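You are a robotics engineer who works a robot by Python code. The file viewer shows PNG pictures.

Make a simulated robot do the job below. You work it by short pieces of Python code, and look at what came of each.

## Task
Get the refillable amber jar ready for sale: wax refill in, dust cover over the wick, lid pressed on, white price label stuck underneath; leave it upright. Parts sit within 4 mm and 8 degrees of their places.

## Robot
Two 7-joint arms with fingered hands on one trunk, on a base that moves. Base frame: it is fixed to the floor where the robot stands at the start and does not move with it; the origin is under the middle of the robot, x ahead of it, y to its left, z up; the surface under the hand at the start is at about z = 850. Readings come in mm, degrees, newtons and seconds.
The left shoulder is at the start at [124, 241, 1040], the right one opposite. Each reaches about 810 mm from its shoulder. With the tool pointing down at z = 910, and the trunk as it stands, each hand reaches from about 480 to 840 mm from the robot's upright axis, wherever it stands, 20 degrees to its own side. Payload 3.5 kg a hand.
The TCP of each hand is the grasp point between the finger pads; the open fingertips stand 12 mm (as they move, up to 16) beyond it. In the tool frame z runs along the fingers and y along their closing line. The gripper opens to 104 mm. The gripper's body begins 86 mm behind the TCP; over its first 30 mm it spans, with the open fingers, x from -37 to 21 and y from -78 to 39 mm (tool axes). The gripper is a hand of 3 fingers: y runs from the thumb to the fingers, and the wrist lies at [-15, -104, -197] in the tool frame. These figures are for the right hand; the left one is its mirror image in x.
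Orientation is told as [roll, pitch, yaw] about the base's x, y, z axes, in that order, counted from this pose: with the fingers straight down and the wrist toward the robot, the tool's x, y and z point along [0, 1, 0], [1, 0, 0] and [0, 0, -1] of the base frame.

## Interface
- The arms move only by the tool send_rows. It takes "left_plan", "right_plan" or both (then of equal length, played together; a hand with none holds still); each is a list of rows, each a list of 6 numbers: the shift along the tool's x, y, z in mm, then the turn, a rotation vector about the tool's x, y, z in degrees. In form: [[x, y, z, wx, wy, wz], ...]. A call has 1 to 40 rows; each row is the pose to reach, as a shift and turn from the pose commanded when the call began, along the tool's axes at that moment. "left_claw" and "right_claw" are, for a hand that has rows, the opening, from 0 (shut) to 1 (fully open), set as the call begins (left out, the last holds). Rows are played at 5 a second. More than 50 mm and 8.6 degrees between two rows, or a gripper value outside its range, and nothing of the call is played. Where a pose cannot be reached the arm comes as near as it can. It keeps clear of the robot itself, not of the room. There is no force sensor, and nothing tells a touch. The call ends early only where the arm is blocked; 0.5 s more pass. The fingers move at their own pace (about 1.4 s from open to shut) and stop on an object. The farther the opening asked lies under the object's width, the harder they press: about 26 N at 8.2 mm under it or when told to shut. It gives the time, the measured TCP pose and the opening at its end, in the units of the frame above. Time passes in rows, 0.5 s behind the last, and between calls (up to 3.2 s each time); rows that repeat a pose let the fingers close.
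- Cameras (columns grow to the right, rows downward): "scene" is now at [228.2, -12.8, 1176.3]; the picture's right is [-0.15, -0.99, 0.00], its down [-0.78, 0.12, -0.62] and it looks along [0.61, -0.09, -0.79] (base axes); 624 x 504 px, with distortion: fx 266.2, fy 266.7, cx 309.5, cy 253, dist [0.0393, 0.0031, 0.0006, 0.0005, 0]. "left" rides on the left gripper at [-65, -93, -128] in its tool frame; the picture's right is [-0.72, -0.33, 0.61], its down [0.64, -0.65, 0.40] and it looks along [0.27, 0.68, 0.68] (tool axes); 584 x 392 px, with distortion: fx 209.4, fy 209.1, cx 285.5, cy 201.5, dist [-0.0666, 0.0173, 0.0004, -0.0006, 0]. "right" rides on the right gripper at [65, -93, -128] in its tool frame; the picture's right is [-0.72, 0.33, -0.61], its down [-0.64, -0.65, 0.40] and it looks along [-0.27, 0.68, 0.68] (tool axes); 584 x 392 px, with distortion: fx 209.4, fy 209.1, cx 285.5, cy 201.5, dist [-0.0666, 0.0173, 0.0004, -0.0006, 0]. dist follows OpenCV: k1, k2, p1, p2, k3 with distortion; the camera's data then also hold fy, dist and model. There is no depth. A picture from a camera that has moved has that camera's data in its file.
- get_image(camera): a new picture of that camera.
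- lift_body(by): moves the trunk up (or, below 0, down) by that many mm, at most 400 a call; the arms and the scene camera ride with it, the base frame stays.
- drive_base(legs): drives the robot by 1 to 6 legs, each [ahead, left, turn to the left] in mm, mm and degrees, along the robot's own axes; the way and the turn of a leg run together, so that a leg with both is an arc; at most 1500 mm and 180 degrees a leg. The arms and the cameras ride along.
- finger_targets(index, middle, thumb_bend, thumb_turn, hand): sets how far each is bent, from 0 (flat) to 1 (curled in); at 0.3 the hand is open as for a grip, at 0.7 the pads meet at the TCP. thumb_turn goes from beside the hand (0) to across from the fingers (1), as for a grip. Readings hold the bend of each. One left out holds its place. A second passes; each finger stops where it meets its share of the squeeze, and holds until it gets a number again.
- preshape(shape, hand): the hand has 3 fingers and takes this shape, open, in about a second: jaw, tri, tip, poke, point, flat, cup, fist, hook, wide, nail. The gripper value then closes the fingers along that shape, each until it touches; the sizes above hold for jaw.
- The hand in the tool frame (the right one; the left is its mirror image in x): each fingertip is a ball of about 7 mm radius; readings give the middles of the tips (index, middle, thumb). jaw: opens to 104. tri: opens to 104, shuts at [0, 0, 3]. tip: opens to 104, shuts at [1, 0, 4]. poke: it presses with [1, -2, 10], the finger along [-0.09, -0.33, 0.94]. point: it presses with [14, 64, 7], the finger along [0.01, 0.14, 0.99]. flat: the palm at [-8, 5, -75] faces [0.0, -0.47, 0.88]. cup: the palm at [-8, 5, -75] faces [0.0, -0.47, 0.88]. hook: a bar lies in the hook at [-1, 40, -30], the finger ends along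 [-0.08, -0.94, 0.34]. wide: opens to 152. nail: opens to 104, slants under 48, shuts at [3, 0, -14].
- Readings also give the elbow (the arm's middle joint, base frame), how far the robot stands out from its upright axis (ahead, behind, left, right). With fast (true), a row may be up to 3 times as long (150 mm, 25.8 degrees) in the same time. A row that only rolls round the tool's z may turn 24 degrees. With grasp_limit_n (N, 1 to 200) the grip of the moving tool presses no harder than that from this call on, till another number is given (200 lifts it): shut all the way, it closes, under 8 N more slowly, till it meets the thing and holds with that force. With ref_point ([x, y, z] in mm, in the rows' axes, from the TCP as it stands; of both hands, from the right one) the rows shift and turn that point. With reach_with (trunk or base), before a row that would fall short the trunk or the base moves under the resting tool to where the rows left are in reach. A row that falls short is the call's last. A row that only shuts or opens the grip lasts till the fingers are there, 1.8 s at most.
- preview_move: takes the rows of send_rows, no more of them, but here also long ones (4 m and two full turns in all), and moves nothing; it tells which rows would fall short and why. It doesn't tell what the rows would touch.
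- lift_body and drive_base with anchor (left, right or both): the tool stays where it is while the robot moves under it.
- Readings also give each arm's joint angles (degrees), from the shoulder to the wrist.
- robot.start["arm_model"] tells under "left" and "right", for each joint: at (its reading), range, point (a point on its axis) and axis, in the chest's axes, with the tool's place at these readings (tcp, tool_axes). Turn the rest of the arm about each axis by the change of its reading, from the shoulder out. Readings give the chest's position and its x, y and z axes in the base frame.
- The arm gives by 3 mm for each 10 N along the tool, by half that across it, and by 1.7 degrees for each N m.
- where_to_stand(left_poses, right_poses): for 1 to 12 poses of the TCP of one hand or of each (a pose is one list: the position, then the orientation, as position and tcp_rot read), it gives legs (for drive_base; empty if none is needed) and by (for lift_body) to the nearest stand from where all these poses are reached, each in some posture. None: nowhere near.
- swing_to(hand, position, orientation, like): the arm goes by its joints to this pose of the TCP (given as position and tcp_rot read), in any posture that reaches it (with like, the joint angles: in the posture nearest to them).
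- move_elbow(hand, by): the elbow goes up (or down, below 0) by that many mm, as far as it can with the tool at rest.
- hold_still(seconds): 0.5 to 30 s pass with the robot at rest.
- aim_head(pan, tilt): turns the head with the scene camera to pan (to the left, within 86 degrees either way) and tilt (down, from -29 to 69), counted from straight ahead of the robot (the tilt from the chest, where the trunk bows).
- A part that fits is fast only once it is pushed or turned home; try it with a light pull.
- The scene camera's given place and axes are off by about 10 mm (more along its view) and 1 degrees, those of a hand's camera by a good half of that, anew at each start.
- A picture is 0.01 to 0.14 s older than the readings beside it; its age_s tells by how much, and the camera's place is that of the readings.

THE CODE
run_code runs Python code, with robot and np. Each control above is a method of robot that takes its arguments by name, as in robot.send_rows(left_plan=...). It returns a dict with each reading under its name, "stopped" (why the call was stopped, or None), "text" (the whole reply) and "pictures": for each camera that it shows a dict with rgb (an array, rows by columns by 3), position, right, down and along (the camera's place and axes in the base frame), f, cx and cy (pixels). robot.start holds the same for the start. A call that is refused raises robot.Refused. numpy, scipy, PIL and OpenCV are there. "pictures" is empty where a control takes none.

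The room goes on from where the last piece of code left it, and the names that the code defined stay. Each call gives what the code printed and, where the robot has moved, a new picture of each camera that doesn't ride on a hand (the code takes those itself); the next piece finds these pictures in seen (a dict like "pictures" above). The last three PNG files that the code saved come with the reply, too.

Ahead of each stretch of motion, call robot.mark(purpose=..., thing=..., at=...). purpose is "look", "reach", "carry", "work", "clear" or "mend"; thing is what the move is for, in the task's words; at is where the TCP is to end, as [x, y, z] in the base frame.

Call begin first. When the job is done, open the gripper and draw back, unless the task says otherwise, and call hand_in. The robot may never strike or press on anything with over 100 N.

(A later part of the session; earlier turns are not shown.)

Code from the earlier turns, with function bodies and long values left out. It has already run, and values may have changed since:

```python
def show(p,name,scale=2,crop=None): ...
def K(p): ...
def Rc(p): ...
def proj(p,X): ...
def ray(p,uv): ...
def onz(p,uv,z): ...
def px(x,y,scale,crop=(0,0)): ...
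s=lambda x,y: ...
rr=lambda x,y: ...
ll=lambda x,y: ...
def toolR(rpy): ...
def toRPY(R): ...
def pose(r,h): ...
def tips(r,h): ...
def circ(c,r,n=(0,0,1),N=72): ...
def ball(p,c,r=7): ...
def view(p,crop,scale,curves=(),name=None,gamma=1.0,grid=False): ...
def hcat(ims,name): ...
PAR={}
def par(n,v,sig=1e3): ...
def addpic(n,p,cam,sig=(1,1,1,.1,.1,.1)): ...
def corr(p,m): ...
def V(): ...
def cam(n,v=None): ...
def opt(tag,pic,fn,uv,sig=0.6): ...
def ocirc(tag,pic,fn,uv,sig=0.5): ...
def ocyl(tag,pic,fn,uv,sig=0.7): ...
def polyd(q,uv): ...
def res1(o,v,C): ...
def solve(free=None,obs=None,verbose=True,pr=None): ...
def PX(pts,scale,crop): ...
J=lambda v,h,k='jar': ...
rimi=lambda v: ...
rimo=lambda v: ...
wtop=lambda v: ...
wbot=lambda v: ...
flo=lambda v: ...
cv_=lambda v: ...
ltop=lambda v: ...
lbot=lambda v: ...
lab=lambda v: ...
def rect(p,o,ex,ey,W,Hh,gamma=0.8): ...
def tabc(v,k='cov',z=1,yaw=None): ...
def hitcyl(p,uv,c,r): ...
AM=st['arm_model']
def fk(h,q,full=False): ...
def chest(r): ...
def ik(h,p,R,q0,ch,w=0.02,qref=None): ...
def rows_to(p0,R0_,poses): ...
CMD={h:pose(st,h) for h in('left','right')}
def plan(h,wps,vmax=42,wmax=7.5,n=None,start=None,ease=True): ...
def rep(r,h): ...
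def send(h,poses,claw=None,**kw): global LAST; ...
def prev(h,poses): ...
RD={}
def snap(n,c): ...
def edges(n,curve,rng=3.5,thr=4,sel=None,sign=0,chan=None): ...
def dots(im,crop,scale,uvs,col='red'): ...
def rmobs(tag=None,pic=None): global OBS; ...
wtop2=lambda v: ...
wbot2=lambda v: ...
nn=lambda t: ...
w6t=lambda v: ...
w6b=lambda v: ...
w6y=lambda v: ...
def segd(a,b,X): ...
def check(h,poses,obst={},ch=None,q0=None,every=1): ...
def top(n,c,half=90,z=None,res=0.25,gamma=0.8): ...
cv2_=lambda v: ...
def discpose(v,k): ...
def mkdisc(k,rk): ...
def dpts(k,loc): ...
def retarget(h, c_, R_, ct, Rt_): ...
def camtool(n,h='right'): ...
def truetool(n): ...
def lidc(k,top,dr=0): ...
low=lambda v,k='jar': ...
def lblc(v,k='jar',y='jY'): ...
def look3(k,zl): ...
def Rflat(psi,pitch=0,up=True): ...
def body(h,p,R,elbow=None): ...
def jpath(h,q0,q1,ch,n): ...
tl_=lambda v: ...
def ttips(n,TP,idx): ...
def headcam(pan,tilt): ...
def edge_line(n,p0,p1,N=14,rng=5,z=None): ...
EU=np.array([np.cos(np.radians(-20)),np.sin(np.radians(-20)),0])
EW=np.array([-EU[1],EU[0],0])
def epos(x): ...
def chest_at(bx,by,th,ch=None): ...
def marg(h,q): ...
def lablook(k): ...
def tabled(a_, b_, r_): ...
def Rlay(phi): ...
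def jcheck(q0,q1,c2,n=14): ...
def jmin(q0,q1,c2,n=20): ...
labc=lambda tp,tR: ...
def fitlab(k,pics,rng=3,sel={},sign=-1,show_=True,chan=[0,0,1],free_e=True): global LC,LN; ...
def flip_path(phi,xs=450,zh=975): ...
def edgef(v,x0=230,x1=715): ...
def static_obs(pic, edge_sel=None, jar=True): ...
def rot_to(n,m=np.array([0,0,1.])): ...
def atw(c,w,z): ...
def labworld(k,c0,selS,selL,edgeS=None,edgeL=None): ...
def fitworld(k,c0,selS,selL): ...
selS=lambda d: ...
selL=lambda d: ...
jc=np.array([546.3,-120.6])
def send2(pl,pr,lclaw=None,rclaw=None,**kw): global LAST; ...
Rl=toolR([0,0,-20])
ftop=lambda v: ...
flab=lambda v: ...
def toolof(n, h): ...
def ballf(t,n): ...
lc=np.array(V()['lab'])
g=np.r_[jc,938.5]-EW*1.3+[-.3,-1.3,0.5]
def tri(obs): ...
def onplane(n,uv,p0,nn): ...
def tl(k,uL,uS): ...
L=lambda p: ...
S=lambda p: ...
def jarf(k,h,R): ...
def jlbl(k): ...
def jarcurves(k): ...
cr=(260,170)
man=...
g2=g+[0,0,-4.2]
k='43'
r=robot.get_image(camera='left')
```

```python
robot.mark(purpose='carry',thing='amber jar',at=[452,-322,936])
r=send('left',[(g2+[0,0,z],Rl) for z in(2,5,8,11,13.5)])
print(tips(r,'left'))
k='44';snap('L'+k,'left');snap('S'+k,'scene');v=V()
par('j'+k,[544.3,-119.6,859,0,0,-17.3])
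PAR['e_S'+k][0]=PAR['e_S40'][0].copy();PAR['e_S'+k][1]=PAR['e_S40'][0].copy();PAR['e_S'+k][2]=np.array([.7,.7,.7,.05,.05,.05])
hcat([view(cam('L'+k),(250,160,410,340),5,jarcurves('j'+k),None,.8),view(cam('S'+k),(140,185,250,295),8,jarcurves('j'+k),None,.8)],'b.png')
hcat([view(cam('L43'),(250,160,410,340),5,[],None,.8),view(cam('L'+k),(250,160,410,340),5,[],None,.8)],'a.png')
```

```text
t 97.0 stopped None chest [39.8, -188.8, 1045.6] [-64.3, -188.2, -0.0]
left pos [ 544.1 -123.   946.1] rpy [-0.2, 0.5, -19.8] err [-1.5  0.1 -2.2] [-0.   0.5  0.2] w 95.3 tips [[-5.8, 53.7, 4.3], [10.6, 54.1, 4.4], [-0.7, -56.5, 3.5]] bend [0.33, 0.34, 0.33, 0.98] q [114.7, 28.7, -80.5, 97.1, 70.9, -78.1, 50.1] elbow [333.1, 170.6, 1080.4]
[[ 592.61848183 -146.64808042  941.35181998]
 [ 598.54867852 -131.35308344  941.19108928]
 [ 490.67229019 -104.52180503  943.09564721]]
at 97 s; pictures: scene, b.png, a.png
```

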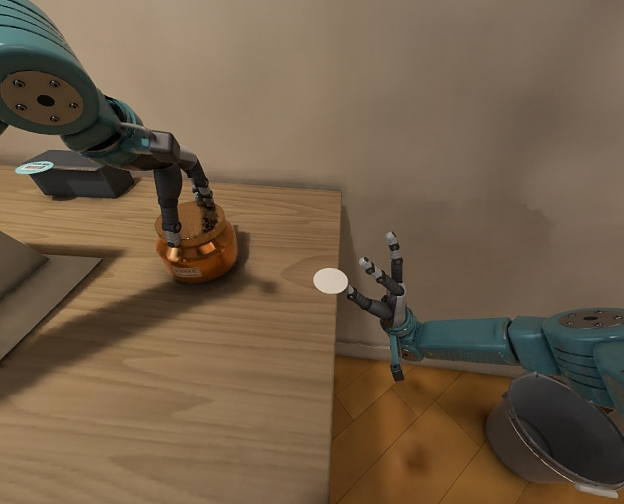

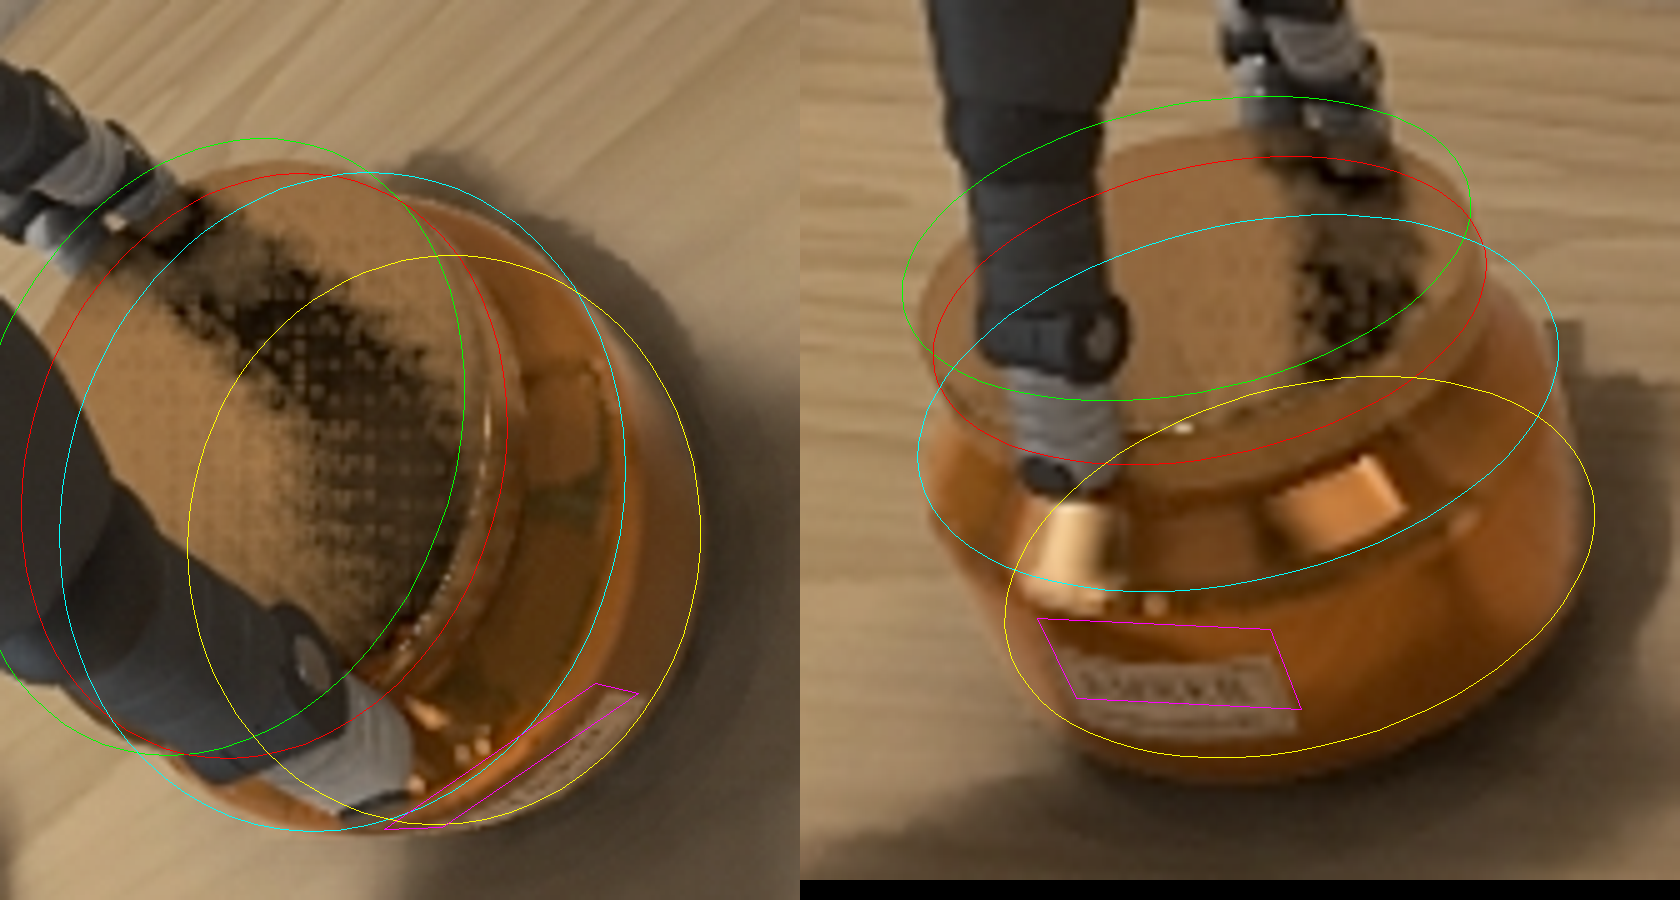

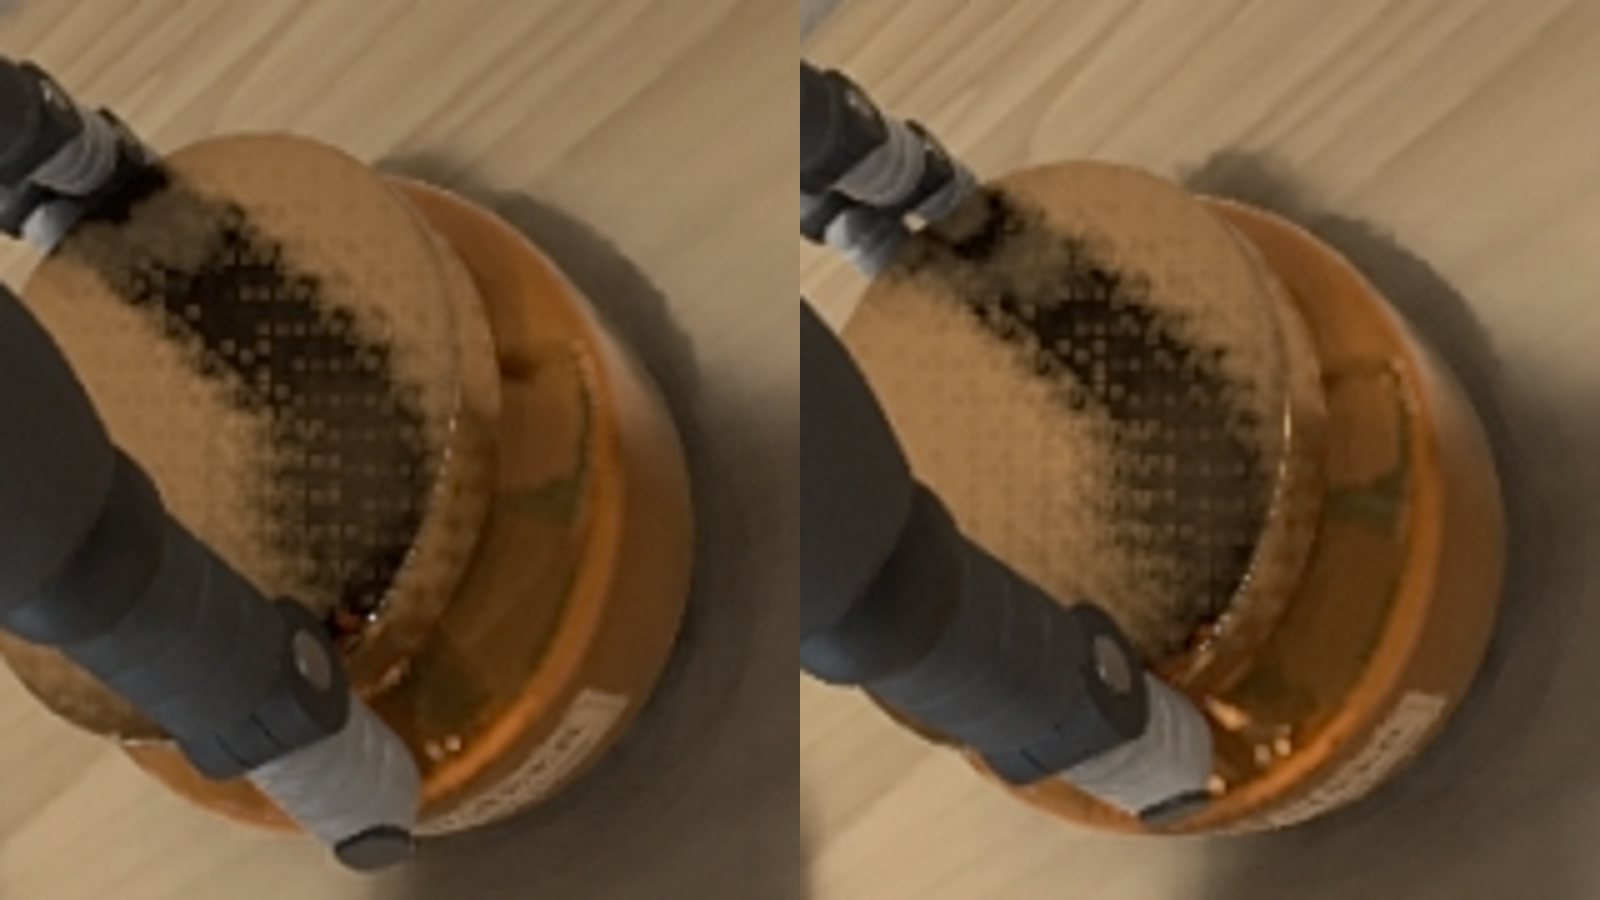

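```python
def Rside(psi,phi):
    a=np.radians(psi);b=np.radians(phi);y=np.array([np.cos(a),np.sin(a),0]);f=np.array([np.sin(a),-np.cos(a),0]);z=f*np.sin(b)+np.array([0,0,-1.])*np.cos(b)
    return np.c_[np.cross(y,z),y,z]
FO=70
print(AM['left']['range'])
for phi in(55,68):
  for psi in(10,25,40,55):
    Rs=Rside(psi,phi);print('phi',phi,'psi',psi)
    ps=plan('left',[(np.r_[jc,985],Rl),(np.r_[jc,885]-Rs[:,2]*60,Rs),(np.r_[jc,885],Rs)])
    q=check('left',ps,every=100)
    q=check('left',[(np.r_[(jc+lc)/2,900],Rs),(np.r_[lc,885],Rs)],q0=q,every=100)
```

```text
[[-66.0, 170.0], [-23.0, 147.0], [-147.0, 147.0], [2.0, 144.0], [-164.0, 164.0], [-115.0, 115.0], [-172.0, 172.0]]
phi 55 psi 10
0 [ 546. -122.  971.] [  0.   0. -20.] q [117.  28. -79.  96.  73. -80.  48.] e 0.0 0.0 {'card': (92, 'fore'), 'table': (100, 'fing'), 'wall': (188, 'fing')}
12 [ 546. -121.  885.] [-55.   0.  10.] q [ 80.  48. -67. 115.  42. -43. 104.] e 0.0 0.0 {'card': (26, 'fore'), 'table': (13, 'fing'), 'wall': (197, 'fing')}
0 [ 499. -221.  900.] [-55.   0.  10.] q [ 80.  33. -68. 122.  28. -62. 117.] e 0.0 0.0 {'card': (64, 'fore'), 'table': (21, 'fore'), 'wall': (208, 'fing')}
1 [ 452. -321.  885.] [-55.   0.  10.] q [ 78.  14. -74. 118.  15. -74. 125.] e 0.0 0.0 {'card': (41, 'fore'), 'table': (-4, 'fore'), 'wall': (219, 'fing')}
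phi 55 psi 25
0 [ 546. -122.  971.] [  0.   0. -20.] q [117.  28. -79.  96.  73. -80.  48.] e 0.0 0.0 {'card': (92, 'fore'), 'table': (100, 'fing'), 'wall': (188, 'fing')}
13 [ 546. -121.  885.] [-55.   0.  25.] q [ 81.  45. -71. 122.  23. -61. 127.] e 0.0 0.0 {'card': (59, 'fore'), 'table': (13, 'fing'), 'wall': (209, 'fing')}
0 [ 499. -221.  900.] [-55.   0.  25.] q [ 83.  26. -74. 125.  16. -81. 134.] e 0.0 0.0 {'card': (62, 'fore'), 'table': (26, 'fore'), 'wall': (220, 'fing')}
1 [ 452. -321.  885.] [-55.   0.  25.] q [ 82.   6. -81. 117.   8. -92. 140.] e 0.0 0.0 {'card': (52, 'fore'), 'table': (9, 'fore'), 'wall': (231, 'fing')}
phi 55 psi 40
0 [ 546. -122.  972.] [  0.   0. -20.] q [117.  28. -79.  95.  73. -80.  48.] e 0.0 0.0 {'card': (92, 'fore'), 'table': (101, 'fing'), 'wall': (188, 'fing')}
14 [ 546. -121.  885.] [-55.   0.  40.] q [ 85.  38. -77. 124.  15. -82. 143.] e 0.0 0.0 {'card': (71, 'fore'), 'table': (13, 'fing'), 'wall': (224, 'fing')}
0 [ 499. -221.  900.] [-55.   0.  40.] q [  87.   17.  -80.  123.   12. -100.  147.] e 0.0 0.0 {'card': (48, 'fore'), 'table': (28, 'fing'), 'wall': (235, 'fing')}
1 [ 452. -321.  885.] [-55.   0.  40.] q [  86.   -3.  -85.  112.    7. -109.  152.] e 0.0 0.0 {'card': (84, 'fore'), 'table': (13, 'fing'), 'wall': (246, 'fing')}
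phi 55 psi 55
0 [ 546. -122.  972.] [  0.   0. -20.] q [117.  28. -79.  95.  73. -80.  48.] e 0.0 0.0 {'card': (92, 'fore'), 'table': (101, 'fing'), 'wall': (188, 'fing')}
15 [ 546. -121.  885.] [-55.   0.  55.] q [  90.   28.  -83.  121.   13. -101.  155.] e 0.0 0.0 {'card': (65, 'fore'), 'table': (13, 'fing'), 'wall': (242, 'fing')}
0 [ 499. -221.  900.] [-55.   0.  55.] q [  94.    8.  -87.  116.   16. -115.  163.] e 0.0 0.0 {'card': (54, 'fore'), 'table': (28, 'fing'), 'wall': (253, 'fing')}
1 [ 452. -321.  885.] [-55.   0.  55.] q [  98.  -11.  -94.  102.   23. -115.  172.] e 5.3 2.6 {'card': (124, 'fore'), 'table': (13, 'fing'), 'wall': (264, 'fing')}
phi 68 psi 10
0 [ 546. -122.  972.] [  0.   0. -20.] q [117.  28. -79.  95.  73. -80.  48.] e 0.0 0.0 {'card': (92, 'fore'), 'table': (101, 'fing'), 'wall': (188, 'fing')}
13 [ 546. -121.  885.] [-68.   0.  10.] q [ 66.  48. -58. 114.  37. -31. 106.] e 0.0 0.0 {'card': (8, 'fore'), 'table': (2, 'fore'), 'wall': (197, 'fing')}
0 [ 499. -221.  900.] [-68.   0.  10.] q [ 64.  32. -57. 122.  20. -51. 116.] e 0.0 0.0 {'card': (60, 'fore'), 'table': (-40, 'fore'), 'wall': (208, 'fing')}
1 [ 452. -321.  885.] [-68.   0.  10.] q [ 60.  14. -65. 120.   3. -62. 121.] e 0.0 0.0 {'card': (83, 'fore'), 'table': (-77, 'fore'), 'wall': (219, 'fing')}
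phi 68 psi 25
0 [ 546. -122.  972.] [  0.   0. -20.] q [117.  28. -79.  95.  73. -80.  48.] e 0.0 0.0 {'card': (92, 'fore'), 'table': (101, 'fing'), 'wall': (188, 'fing')}
14 [ 546. -121.  885.] [-68.   0.  25.] q [ 66.  46. -62. 122.  10. -50. 134.] e 0.0 0.0 {'card': (50, 'fore'), 'table': (-7, 'fore'), 'wall': (208, 'fing')}
0 [ 499. -221.  900.] [-68.   0.  25.] q [ 67.  27. -66. 126.   1. -71. 135.] e 0.0 0.0 {'card': (67, 'fore'), 'table': (-37, 'fore'), 'wall': (219, 'fing')}
1 [ 452. -321.  885.] [-68.   0.  25.] q [ 65.   8. -75. 120. -11. -82. 138.] e 0.0 0.0 {'card': (72, 'fore'), 'table': (-62, 'fore'), 'wall': (230, 'fing')}
phi 68 psi 40
0 [ 546. -122.  972.] [  0.   0. -20.] q [117.  28. -79.  95.  73. -80.  48.] e 0.0 0.0 {'card': (92, 'fore'), 'table': (101, 'fing'), 'wall': (188, 'fing')}
15 [ 546. -121.  885.] [-68.   0.  40.] q [ 72.  39. -71. 126.  -3. -73. 149.] e 0.0 0.0 {'card': (68, 'fore'), 'table': (-3, 'fore'), 'wall': (224, 'fing')}
0 [ 499. -221.  900.] [-68.   0.  40.] q [ 73.  19. -76. 125.  -8. -92. 148.] e 0.0 0.0 {'card': (50, 'fore'), 'table': (-24, 'fore'), 'wall': (235, 'fing')}
1 [ 452. -321.  885.] [-68.   0.  40.] q [  72.   -1.  -84.  114.  -16. -101.  150.] e 0.0 0.0 {'card': (83, 'fore'), 'table': (-38, 'fore'), 'wall': (246, 'fing')}
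phi 68 psi 55
0 [ 546. -122.  972.] [  0.   0. -20.] q [117.  28. -79.  95.  73. -80.  48.] e 0.0 0.0 {'card': (92, 'fore'), 'table': (101, 'fing'), 'wall': (188, 'fing')}
16 [ 546. -121.  885.] [-68.   0.  55.] q [ 78.  30. -80. 124.  -7. -96. 159.] e 0.0 0.0 {'card': (62, 'fore'), 'table': (6, 'fore'), 'wall': (241, 'fing')}
0 [ 499. -221.  900.] [-68.   0.  55.] q [  80.    9.  -83.  119.  -10. -112.  158.] e 0.0 0.0 {'card': (45, 'fore'), 'table': (-3, 'fore'), 'wall': (252, 'fing')}
1 [ 452. -321.  885.] [-68.   0.  55.] q [  70.  -11.  -84.  104.  -23. -115.  153.] e 0.0 0.0 {'card': (132, 'fore'), 'table': (-39, 'fore'), 'wall': (263, 'fing')}
at 97 s; pictures: none, as the robot has not moved
```

```python
def toolgrid(n,h,x,ys,zs):
    p,R=pose(RD[n],h);cs=[]
    for y in ys: cs.append(np.array([p+R@np.array([x,y,z]) for z in np.linspace(zs[0],zs[-1],12)]))
    for z in zs: cs.append(np.array([p+R@np.array([x,y,z]) for y in np.linspace(ys[0],ys[-1],12)]))
    return cs
for n in('S37','S38'):
    PAR['e_'+n][0]=PAR['e_S40'][0].copy()
a=view(cam('S37'),(325,235,445,335),8,[],None,.7)
b=view(cam('S40'),(325,220,445,345),8,[],None,.7)
a.save('a.png');b.save('b.png')
view(cam('R40'),(230,130,584,392),3.3,[],'c.png',.7);
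```

```text
at 97 s; pictures: a.png, b.png, c.png
```

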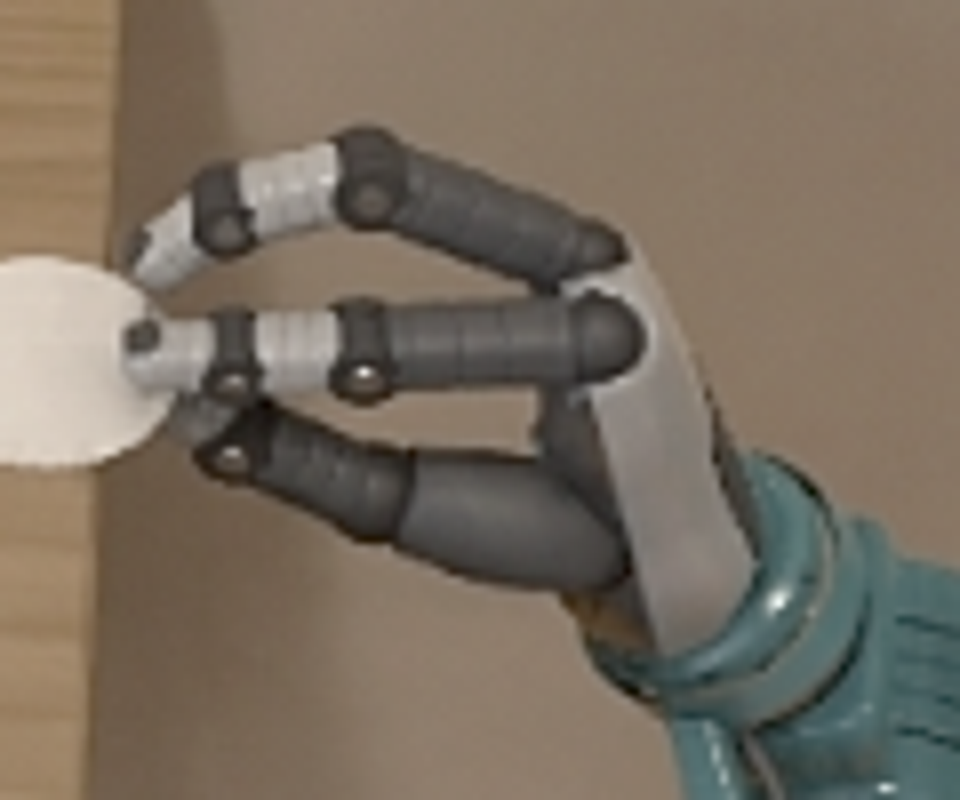

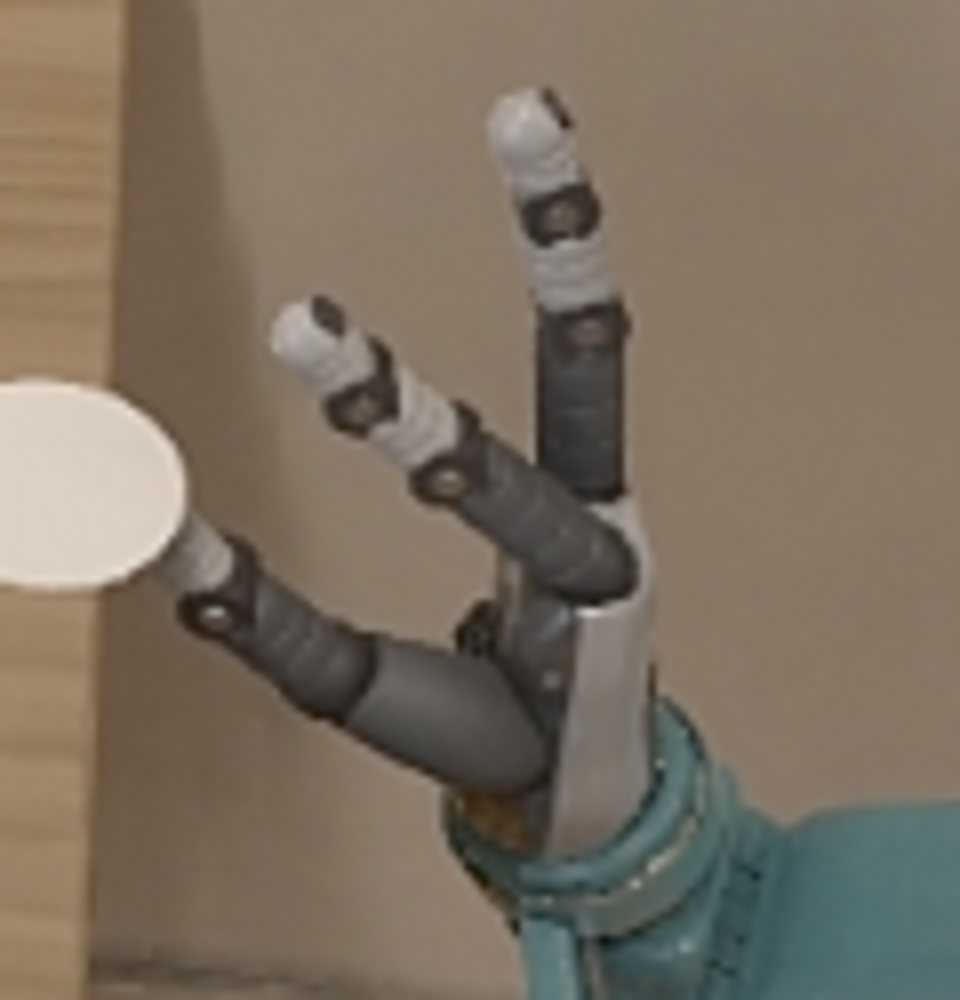

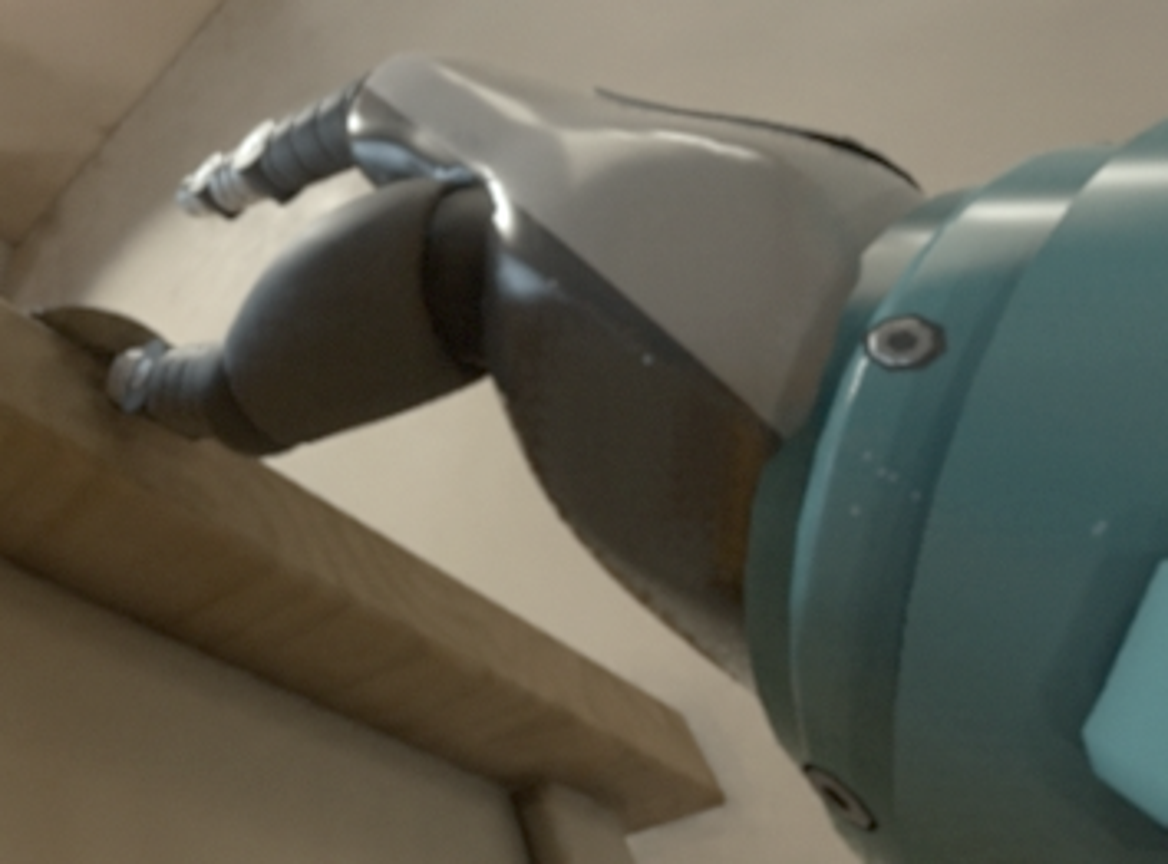

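```python
def tp_(n,uv,cr,x):
    p,R=pose(RD[n],'right');X=onplane(n,PX([uv],8,cr)[0],p+R[:,0]*x,R[:,0]);return (R.T@(X-p)).round(0)
print(RD['S37']['right_fingertips'],RD['S40']['right_fingertips'])
for nm,uv,x in[('iTip',(152,355),6.7),('iDIP',(233,355),8),('iPIP',(362,348),10),('iMCP',(603,338),13),('mTip',(160,258),-11.6),('mDIP',(222,208),-12),('mPIP',(370,178),-13),('mMCP',(590,255),-14),('tIP',(238,432),1),('tMCP',(385,490),3),('tB',(590,545),6),('palmIn',(538,440),0),('palmTop',(562,290),0)]:
    print(37,nm,tp_('S37',uv,(325,235),x))
for nm,uv,x in[('iTip',(303,337),8.3),('iDIP',(365,392),9),('iPIP',(452,462),11),('iMCP',(597,565),13),('mTip',(523,128),-12),('mDIP',(560,208),-12.5),('mPIP',(583,320),-13),('mMCP',(582,495),-14),('tIP',(218,590),1),('tMCP',(340,675),3),('tB',(515,745),6),('palmIn',(498,570),0)]:
    print(40,nm,tp_('S40',uv,(325,220),x))
```

```text
[[6.7, 6.0, 5.4], [-11.6, 18.1, 4.4], [-0.1, -8.7, 3.2]] [[8.3, 57.7, 3.6], [-12.1, 105.4, -20.4], [-0.4, -6.5, 3.2]]
37 iTip [7. 5. 9.]
37 iDIP [ 8.  9. -7.]
37 iPIP [ 10.  17. -31.]
37 iMCP [ 13.  30. -75.]
37 mTip [-12.  16.   9.]
37 mDIP [-12.  31.  -1.]
37 mPIP [-13.  42. -29.]
37 mMCP [-14.  29. -78.]
37 tIP [  1. -19. -14.]
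37 tMCP [  3. -29. -48.]
37 tB [  6. -34. -94.]
37 palmIn [ -0. -11. -77.]
37 palmTop [  0.  30. -69.]
40 iTip [ 8. 54.  6.]
40 iDIP [  9.  47. -12.]
40 iPIP [ 11.  39. -36.]
40 iMCP [ 13.  27. -76.]
40 mTip [-12. 102. -18.]
40 mDIP [-12.  88. -35.]
40 mPIP [-13.  66. -55.]
40 mMCP [-14.  23. -82.]
40 tIP [  1. -21. -15.]
40 tMCP [  3. -33. -51.]
40 tB [  6. -35. -97.]
40 palmIn [  0.   7. -68.]
at 97 s; pictures: none, as the robot has not moved
```

```python
def tlp(n,uv,x):
    p,R=pose(RD[n],'left');X=onplane(n,uv,p+R[:,0]*x,R[:,0]);return (R.T@(X-p)).round(0)
hcat([view(cam(n),(225,145,305,225),7,[],None,.6) for n in('L40','L41','L43')],'a.png')
hcat([view(cam(n),(178,168,228,218),11,[],None,.6) for n in('S41','S43','S44')],'b.png')
for n,uv in[('L40',(241,156)),('L41',(261.4,180.4)),('L43',(261,179.6)),('L44',(261.6,180.6))]:
    print(n,[tlp(n,uv,x) for x in(-12,-15,-18)])
for n,uv in[('L40',(254,163.5)),('L41',(276.4,189.6)),('L43',(275.2,186.6)),('L44',(277.2,189.6))]:
    print(n,[tlp(n,uv,x) for x in(-11,-13,-15)])
```

```text
L40 [array([-12.,  76., -47.]), array([-15.,  66., -51.]), array([-18.,  57., -56.])]
L41 [array([-12.,  53., -25.]), array([-15.,  45., -31.]), array([-18.,  37., -36.])]
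L43 [array([-12.,  47., -31.]), array([-15.,  39., -37.]), array([-18.,  31., -42.])]
L44 [array([-12.,  48., -30.]), array([-15.,  40., -36.]), array([-18.,  32., -42.])]
L40 [array([-11.,  84., -27.]), array([-13.,  77., -30.]), array([-15.,  71., -34.])]
L41 [array([-11.,  58.,  -1.]), array([-13.,  52.,  -5.]), array([-15.,  47., -10.])]
L43 [array([-11.,  56.,  -7.]), array([-13.,  50., -12.]), array([-15.,  44., -16.])]
L44 [array([-11.,  54.,  -5.]), array([-13.,  49., -10.]), array([-15.,  43., -15.])]
at 97 s; pictures: a.png, b.png
```

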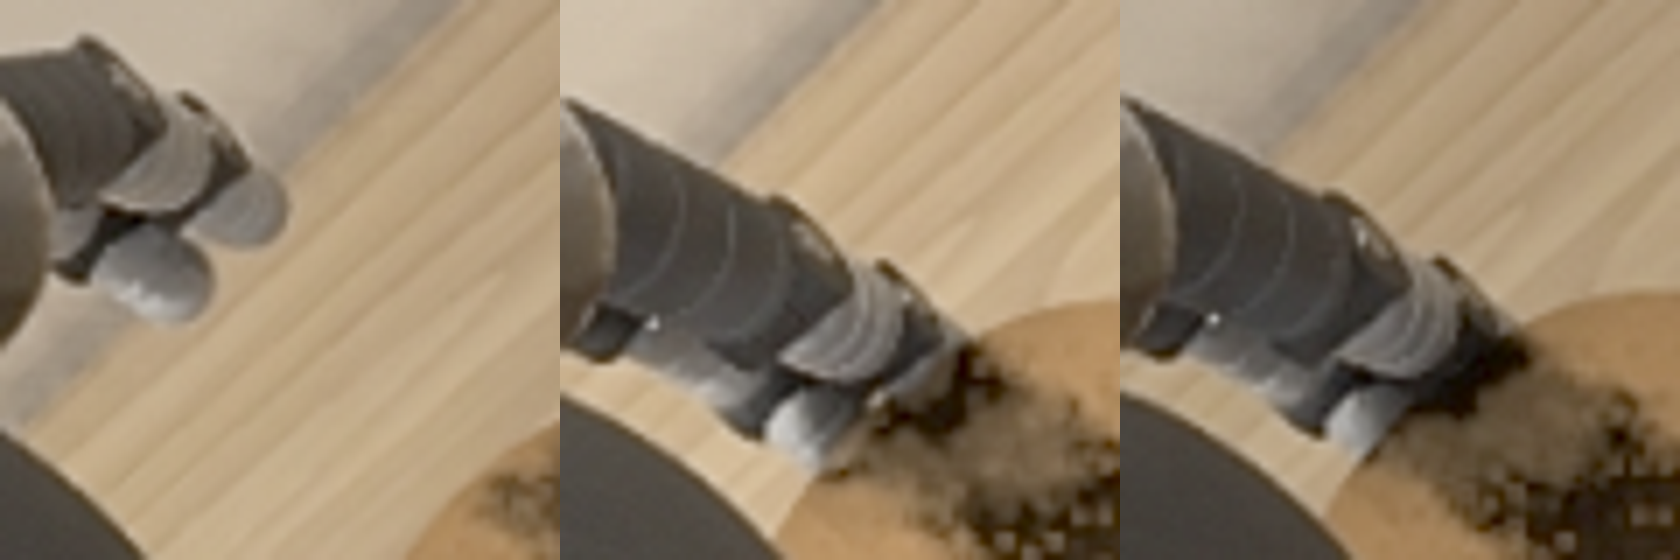

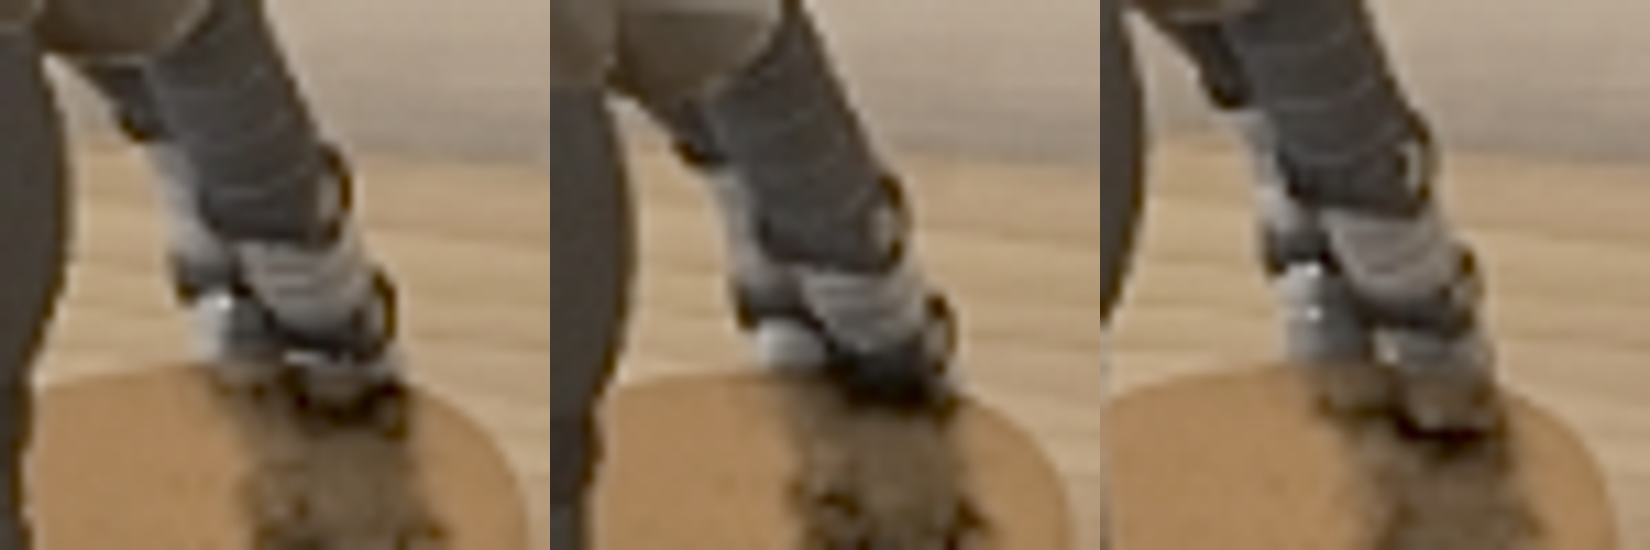

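```python
from scipy.optimize import linprog,brentq
PROF=np.array([(0,0),(46,0),(55,4),(59,8),(60,12),(60,56),(58.5,60),(47.2,72),(47.2,78.3),(50,78.3),(50,93.4),(0,93.4)],float)
from matplotlib.path import Path as MPath
```

```text
Traceback (most recent call last):
  File "code96", line 4, in <module>
    from matplotlib.path import Path as MPath
ModuleNotFoundError: No module named 'matplotlib'
at 97 s; pictures: none, as the robot has not moved
```

```python
from scipy.optimize import linprog,brentq
PROF=np.array([(0,0),(46,0),(55,4),(59,8),(60,12),(60,56),(58.5,60),(47.2,72),(47.2,78.3),(50,78.3),(50,93.4),(0,93.4)],float)
PA,PB=PROF[:-1],PROF[1:]
def jsdf(X):
    r=np.hypot(X[:,0],X[:,1]);P=np.c_[r,X[:,2]];d=PB-PA
    t=np.clip(((P[:,None]-PA)*d).sum(2)/(d*d).sum(1),0,1);Q=PA+t[...,None]*d;D=np.linalg.norm(P[:,None]-Q,axis=2);j=D.argmin(1);i=np.arange(len(X))
    Rh=np.interp(P[:,1],[0,4,8,12,56,60,72,78.29,78.3,93.4],[46,55,59,60,60,58.5,47.2,47.2,50,50]);ins=(P[:,1]>0)&(P[:,1]<93.4)&(r<Rh)
    q=Q[i,j];e=X[:,:2]/r[:,None];C=np.c_[e*q[:,:1],q[:,1]]
    return np.where(ins,-1,1)*D[i,j],C
def chain(m,tip,L,straight=False):
    m=np.array(m,float);tip=np.array(tip,float);ch=np.linalg.norm((tip-m)[1:]);L=np.array(L,float)
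    def pts(k):
        a=np.cumsum([0,-.55*k,-.45*k]);return np.vstack([[0,0],np.cumsum(np.c_[L*np.sin(a),L*np.cos(a)],0)])
    k=0 if (ch>=L.sum() or straight) else brentq(lambda k:np.linalg.norm(pts(k)[-1])-ch,0,3)
    P=pts(k);P*=ch/np.linalg.norm(P[-1]);a=np.arctan2(*(tip-m)[1:])-np.arctan2(*P[-1]);c,s=np.cos(a),np.sin(a)
    P=np.c_[c*P[:,0]+s*P[:,1],-s*P[:,0]+c*P[:,1]]+m[1:]
    return np.c_[m[0]+(tip[0]-m[0])*np.r_[0,np.cumsum(L)]/L.sum(),P]
def dens(P,R,n=7):
    t=np.linspace(0,1,n)[:,None];return np.vstack([P[i]+t*(P[i+1]-P[i]) for i in range(len(P)-1)]),np.concatenate([R[i]+t[:,0]*(R[i+1]-R[i]) for i in range(len(P)-1)])
YS=np.arange(84,40,-.5)
def mkhand(straight):
    H={'i':[],'m':[],'t':[]}
    for y in YS:
        H['i'].append(dens(chain((-13,29,-79),(-6,y,np.interp(y,[40,54,61,67,84],[5.7,4.3,2,-1.5,-16])),(45,25,17.5),straight),[9.5,8.5,7.8,7]))
        H['m'].append(dens(chain((14,29,-80),(11,y,np.interp(y,[40,54,62,66,84],[5.5,4.4,2.4,-.5,-13.6])),(50,29,19)),[9.5,8.5,7.8,7]))
        f=(y-56)/28;o=2.5 if straight else 0
        H['t'].append(dens(np.array([(-8,-35,-96),(-6,-40.5-3*f,-75-3*f),(-4,-46-7*f+o,-53-7*f),(-2,-55-14*f+o,-21-11*f),(0,-y,np.interp(y,[40,56,62,84],[4,2.6,0,-15]))]),[13,14.5,10.5,9,7.3]))
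    return H
HND={s:mkhand(s) for s in(False,True)}
PALM=np.array([(x,y,z) for x in(-20,0,22) for y,z in[(30,-69),(10,-72),(-11,-78)]],float)
def grip(phi,h,b0,yc,straight=True,W=8,pr=False):
    R=Rside(90,phi);p=np.array([b0,-yc,h]);H=HND[straight]   # jar axis at the origin, forward=+x
    if jsdf(p+PALM@R.T)[0].min()<1: return 9
    C=[];N=[];info={}
    for k in'imt':
        for j,(P,r) in enumerate(H[k]):
            X=p+P@R.T;d,c=jsdf(X);d=d-r;i=d.argmin()
            if d[i]<0:
                if j<3: return 9
                n=c[i]-X[i];C.append(c[i]);N.append(n/np.linalg.norm(n));info[k]=(YS[j],i,c[i].round(0));break
        else: return 9
        if (X[:,2]-r).min()<4: return 9
    def ok(mu):
        cols=[];nr=[]
        for a,(c,n) in enumerate(zip(C,N)):
            t1=np.cross(n,[0,0,1.]);t1/=np.linalg.norm(t1);t2=np.cross(n,t1)
            for an in np.arange(12)*np.pi/6:
                f=n+mu*(np.cos(an)*t1+np.sin(an)*t2);cols.append(np.r_[f,np.cross(c-[0,0,39],f)]);nr.append(np.eye(3)[a]*(f@R[:,1])*(1 if a==2 else -1))
        A=np.array(cols).T;nr=np.array(nr).T
        return linprog(np.zeros(36),A_eq=A,b_eq=[0,0,W,0,0,0],A_ub=np.vstack([nr,-nr]),b_ub=[15,15,26,-8,-8,-20],bounds=(0,None)).status==0
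    lo,hi=0,1.6
    if not ok(hi): return 2
    for _ in range(6):
        m=(lo+hi)/2
        if ok(m): hi=m
        else: lo=m
    if pr: print(phi,h,b0,yc,'mu',hi,info)
    return hi
print('lid grips tried');grip(0,86,0,0,True,pr=True);grip(0,89,0,0,True,pr=True);grip(0,94,0,0,True,pr=True)
import itertools
for phi in(35,45,55,65):
    res=[]
    for h,b0,yc in itertools.product((24,32,40,48,62,68,74,80),(-4,2,8,14,20),(0,6)):
        m=grip(phi,h,b0,yc)
        if m<2: res.append((m,h,b0,yc))
    res.sort();print(phi,[(round(m,2),h,b,y) for m,h,b,y in res[:12]])
```

```text
lid grips tried
0 86 0 0 mu 0.6250000000000001 {'i': (np.float64(61.0), np.int64(15), array([ 6., 50., 93.])), 'm': (np.float64(55.5), np.int64(20), array([-10.,  49.,  82.])), 't': (np.float64(60.0), np.int64(24), array([  1., -50.,  93.]))}
0 89 0 0 mu 0.7000000000000001 {'i': (np.float64(60.0), np.int64(16), array([ 6., 50., 93.])), 'm': (np.float64(55.5), np.int64(20), array([-10.,  49.,  85.])), 't': (np.float64(59.0), np.int64(25), array([  1., -50.,  93.]))}
0 94 0 0 mu 0.675 {'i': (np.float64(58.0), np.int64(18), array([ 6., 50., 93.])), 'm': (np.float64(55.5), np.int64(20), array([-10.,  49.,  90.])), 't': (np.float64(57.5), np.int64(26), array([  0., -50.,  93.]))}
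35 [(0.78, 62, -4, 6), (0.83, 62, 8, 0), (0.85, 62, 2, 0), (0.88, 62, -4, 0), (0.9, 62, 14, 0), (0.95, 62, 20, 0), (0.95, 68, 14, 0), (0.95, 68, 20, 0), (0.97, 68, 8, 0), (1.0, 68, 2, 0), (1.02, 68, -4, 0), (1.12, 80, 8, 0)]
45 [(0.68, 62, 8, 0), (0.75, 62, 2, 6), (0.75, 62, 14, 0), (0.78, 62, -4, 6), (0.78, 62, 2, 0), (0.8, 48, -4, 0), (0.9, 62, -4, 0), (1.0, 80, 8, 0), (1.05, 80, 2, 0), (1.1, 80, -4, 0), (1.12, 68, 14, 0), (1.12, 68, 20, 0)]
55 [(0.75, 40, -4, 0), (0.78, 40, -4, 6), (0.78, 48, -4, 0), (0.78, 62, -4, 6), (0.8, 62, 14, 0), (0.85, 62, 8, 0), (0.88, 32, -4, 0), (0.88, 62, -4, 0), (0.88, 62, 2, 0), (0.95, 48, -4, 6), (1.08, 40, 2, 0), (1.08, 74, -4, 6)]
65 [(0.7, 48, 2, 0), (0.7, 48, 2, 6), (0.75, 48, -4, 6), (0.75, 62, 8, 0), (0.78, 40, 2, 0), (0.8, 40, -4, 6), (0.8, 48, -4, 0), (0.83, 40, -4, 0), (0.93, 32, -4, 0), (0.95, 62, -4, 6), (0.95, 62, 2, 6), (0.97, 68, 2, 0)]
at 97 s; pictures: none, as the robot has not moved
```

```python
k='44';cr=(250,160)
top=[(60,330),(105,262),(200,182),(280,160),(340,170),(400,205),(450,265),(478,340),(487,425),(478,500),(450,575),(415,640)]
bot=[(525,400),(525,470),(510,540),(478,605)];lowb=[(680,410),(700,490),(704,560),(692,630),(665,690),(612,752),(535,808),(440,835)]
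par('j'+k,[543.3,-118.6,850.4,0,0,-17.3]);PAR['j'+k][2]=np.array([5,5,.01,.01,.01,3.]);v=V()
def sobs(k,key):
    v=V();f=jarf(key,92.7,49.94);c=proj(cam('S'+k),f(v)[0])[0]
    e=edges('S'+k,circ(*f(v),N=48),2.5,3,lambda q:(q[1]<c[1]-2 and not(160<q[0]<184) and not(192<q[0]<217)) ,1,[0,0,1])
    u=proj(cam('S'+k),np.r_[lc,851])[0]
    return [('stop','S'+k,'c',f,e,.5),('lab','S'+k,'c',flab,edges('S'+k,circ(*flab(v),N=48),2,6,lambda q:not(q[0]>u[0]+12 and abs(q[1]-u[1])<12),-1,[0,0,1]),.4)]
ob=[('top','L'+k,'c',jarf('j'+k,92.7,49.94),PX(top,5,cr),.6),('bot','L'+k,'c',jarf('j'+k,78.3,49.94),PX(bot,5,cr),1.),('low','L'+k,'c',jarf('j'+k,12,59.7),PX(lowb,5,cr),1.)]+sobs(k,'j'+k)
solve(free=['j'+k,'e_L'+k,'e_S'+k],obs=ob);v=V()
tp,tR=toolof('L'+k,'left');c,Rr=discpose(v,'j'+k);print(tp,'lid top in tool',(tR.T@(c+Rr[:,2]*93.4-tp)).round(1),RD['L'+k]['left_fingertips'])
hcat([view(cam('L'+k),(250,160,410,340),5,jarcurves('j'+k),None,.8),view(cam('S'+k),(140,185,250,295),8,jarcurves('j'+k),None,.8)],'b.png')
for y in(56,62,69,75):
    print(y,chain((14,29,-80),(11,y,np.interp(y,[40,54,62,66,84],[5.5,4.4,2.4,-.5,-13.6])),(50,29,19)).round(0).tolist())
```

```text
e_L44 [-1.46 -0.76 -0.79  0.02 -0.04 -0.  ] +- [0.7 0.5 0.8 0.1 0.1 0.1]
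e_S44 [-0.47  0.27  0.97 -0.03 -0.19 -0.07] +- [0.4 0.4 0.6 0.  0.  0. ]
j44 [ 546.03 -118.78  850.4     0.      0.    -17.3 ] +- [0.8 0.5 0.  0.  0.  3. ]
big res: [('top', 'L44', 0.86)]
[ 544.74493968 -122.80774479  947.91656081] lid top in tool [ 4.2 -0.1  4.1] [[-5.8, 53.7, 4.3], [10.6, 54.1, 4.4], [-0.7, -56.5, 3.5]]
56 [[14.0, 29.0, -80.0], [12.0, 62.0, -42.0], [12.0, 64.0, -13.0], [11.0, 56.0, 4.0]]
62 [[14.0, 29.0, -80.0], [12.0, 64.0, -44.0], [12.0, 68.0, -15.0], [11.0, 62.0, 2.0]]
69 [[14.0, 29.0, -80.0], [12.0, 68.0, -49.0], [12.0, 75.0, -21.0], [11.0, 69.0, -3.0]]
75 [[14.0, 29.0, -80.0], [12.0, 71.0, -53.0], [12.0, 80.0, -25.0], [11.0, 75.0, -7.0]]
at 97 s; pictures: b.png
```

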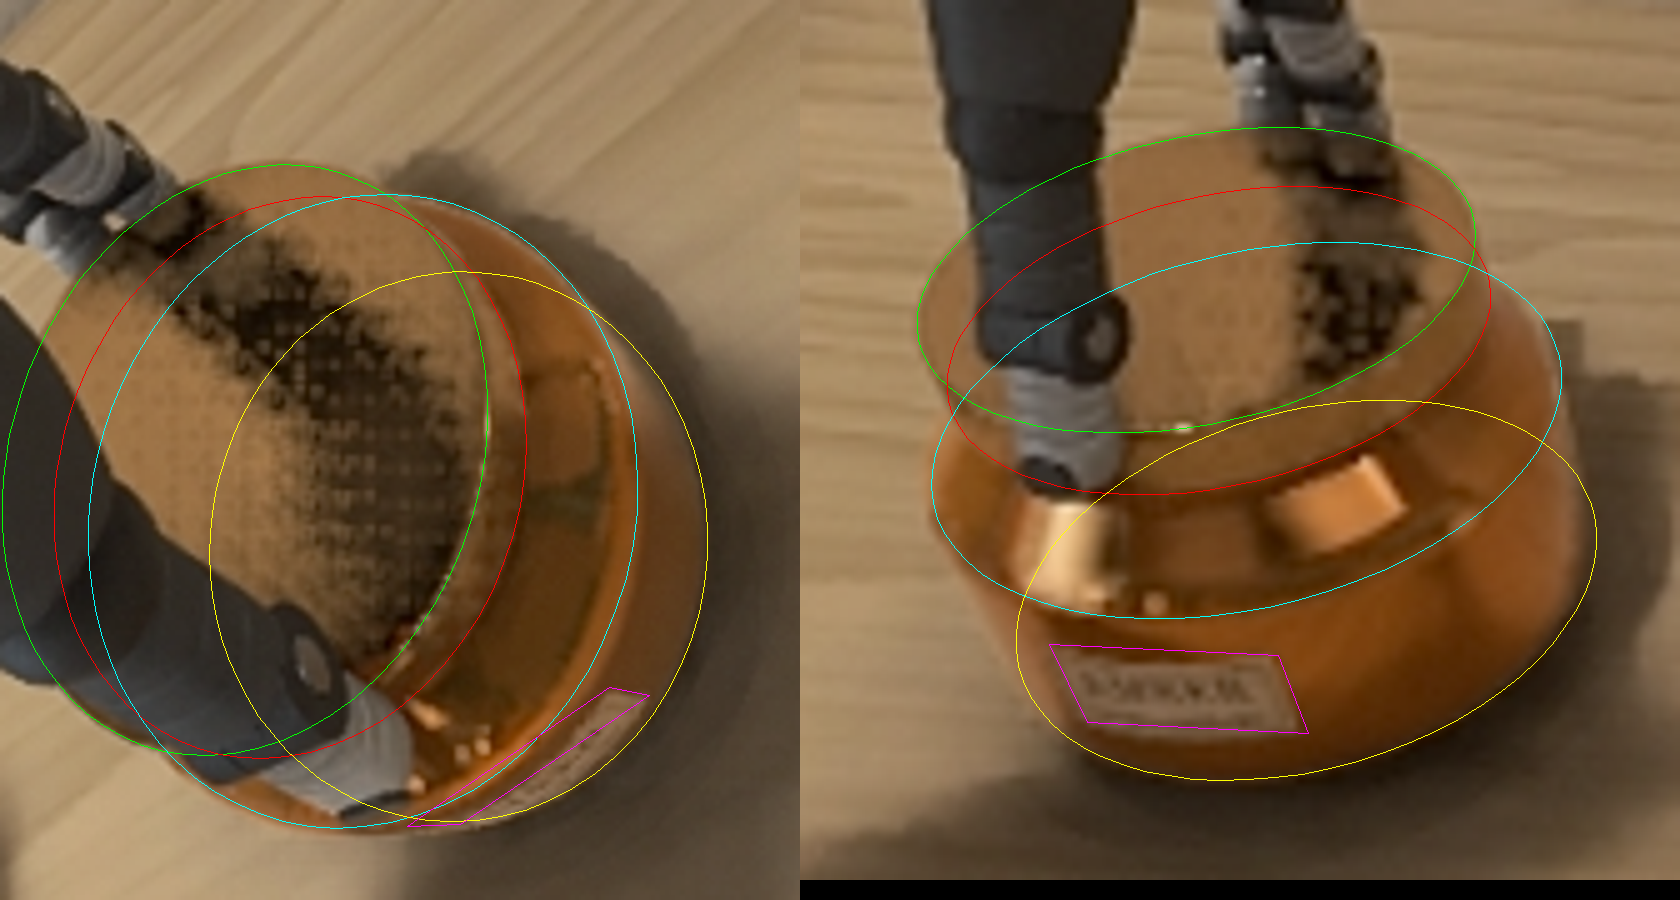

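```python
jt=np.array([544.5,-118.7,0])
g3=jt-5.5*EW-12*EU+[0.7,-.3,938]
robot.mark(purpose='mend',thing='amber jar',at=list(g3.round(0)))
p0=CMD['left'][0]
r=send('left',[(p0+[0,0,-2],Rl),(p0+[0,0,-3],Rl),(p0+[0,0,-3]+(g3-p0)*[.3,.3,.2],Rl),(g3+(p0-g3)*.25,Rl),(g3,Rl)],claw=1.0)
k='45';snap('L'+k,'left');snap('S'+k,'scene');v=V()
par('j'+k,[544.5,-118.7,850.4,0,0,-17.3]);PAR['j'+k][2]=np.array([5,5,.01,.01,.01,3.])
def initS(k):
    PAR['e_S'+k][0]=PAR['e_S40'][0].copy();PAR['e_S'+k][1]=PAR['e_S40'][0].copy();PAR['e_S'+k][2]=np.array([.7,.7,.7,.05,.05,.05])
initS(k)
hcat([view(cam('L'+k),(240,140,410,340),5,jarcurves('j'+k),None,.8),view(cam('S'+k),(140,185,250,295),8,jarcurves('j'+k),None,.8)],'b.png')
view(cam('L'+k),(240,140,410,340),5,[],'a.png',.8);
```

```text
t 98.5 stopped None chest [39.5, -188.8, 1045.7] [-64.3, -188.2, -0.0]
left pos [ 532.1 -118.8  936.6] rpy [-0.3, 0.2, -19.7] err [ 0.1  1.3 -1.4] [-0.2  0.3  0.3] w 151.3 tips [[-5.8, 82.7, -14.1], [10.5, 82.4, -13.0], [0.1, -84.0, -14.7]] bend [0.14, 0.16, 0.0, 1.0] q [113.6, 30.6, -80.7, 101.7, 69.5, -78.3, 52.8] elbow [329.2, 181.0, 1077.6]
at 99 s; pictures: scene, b.png, a.png
```

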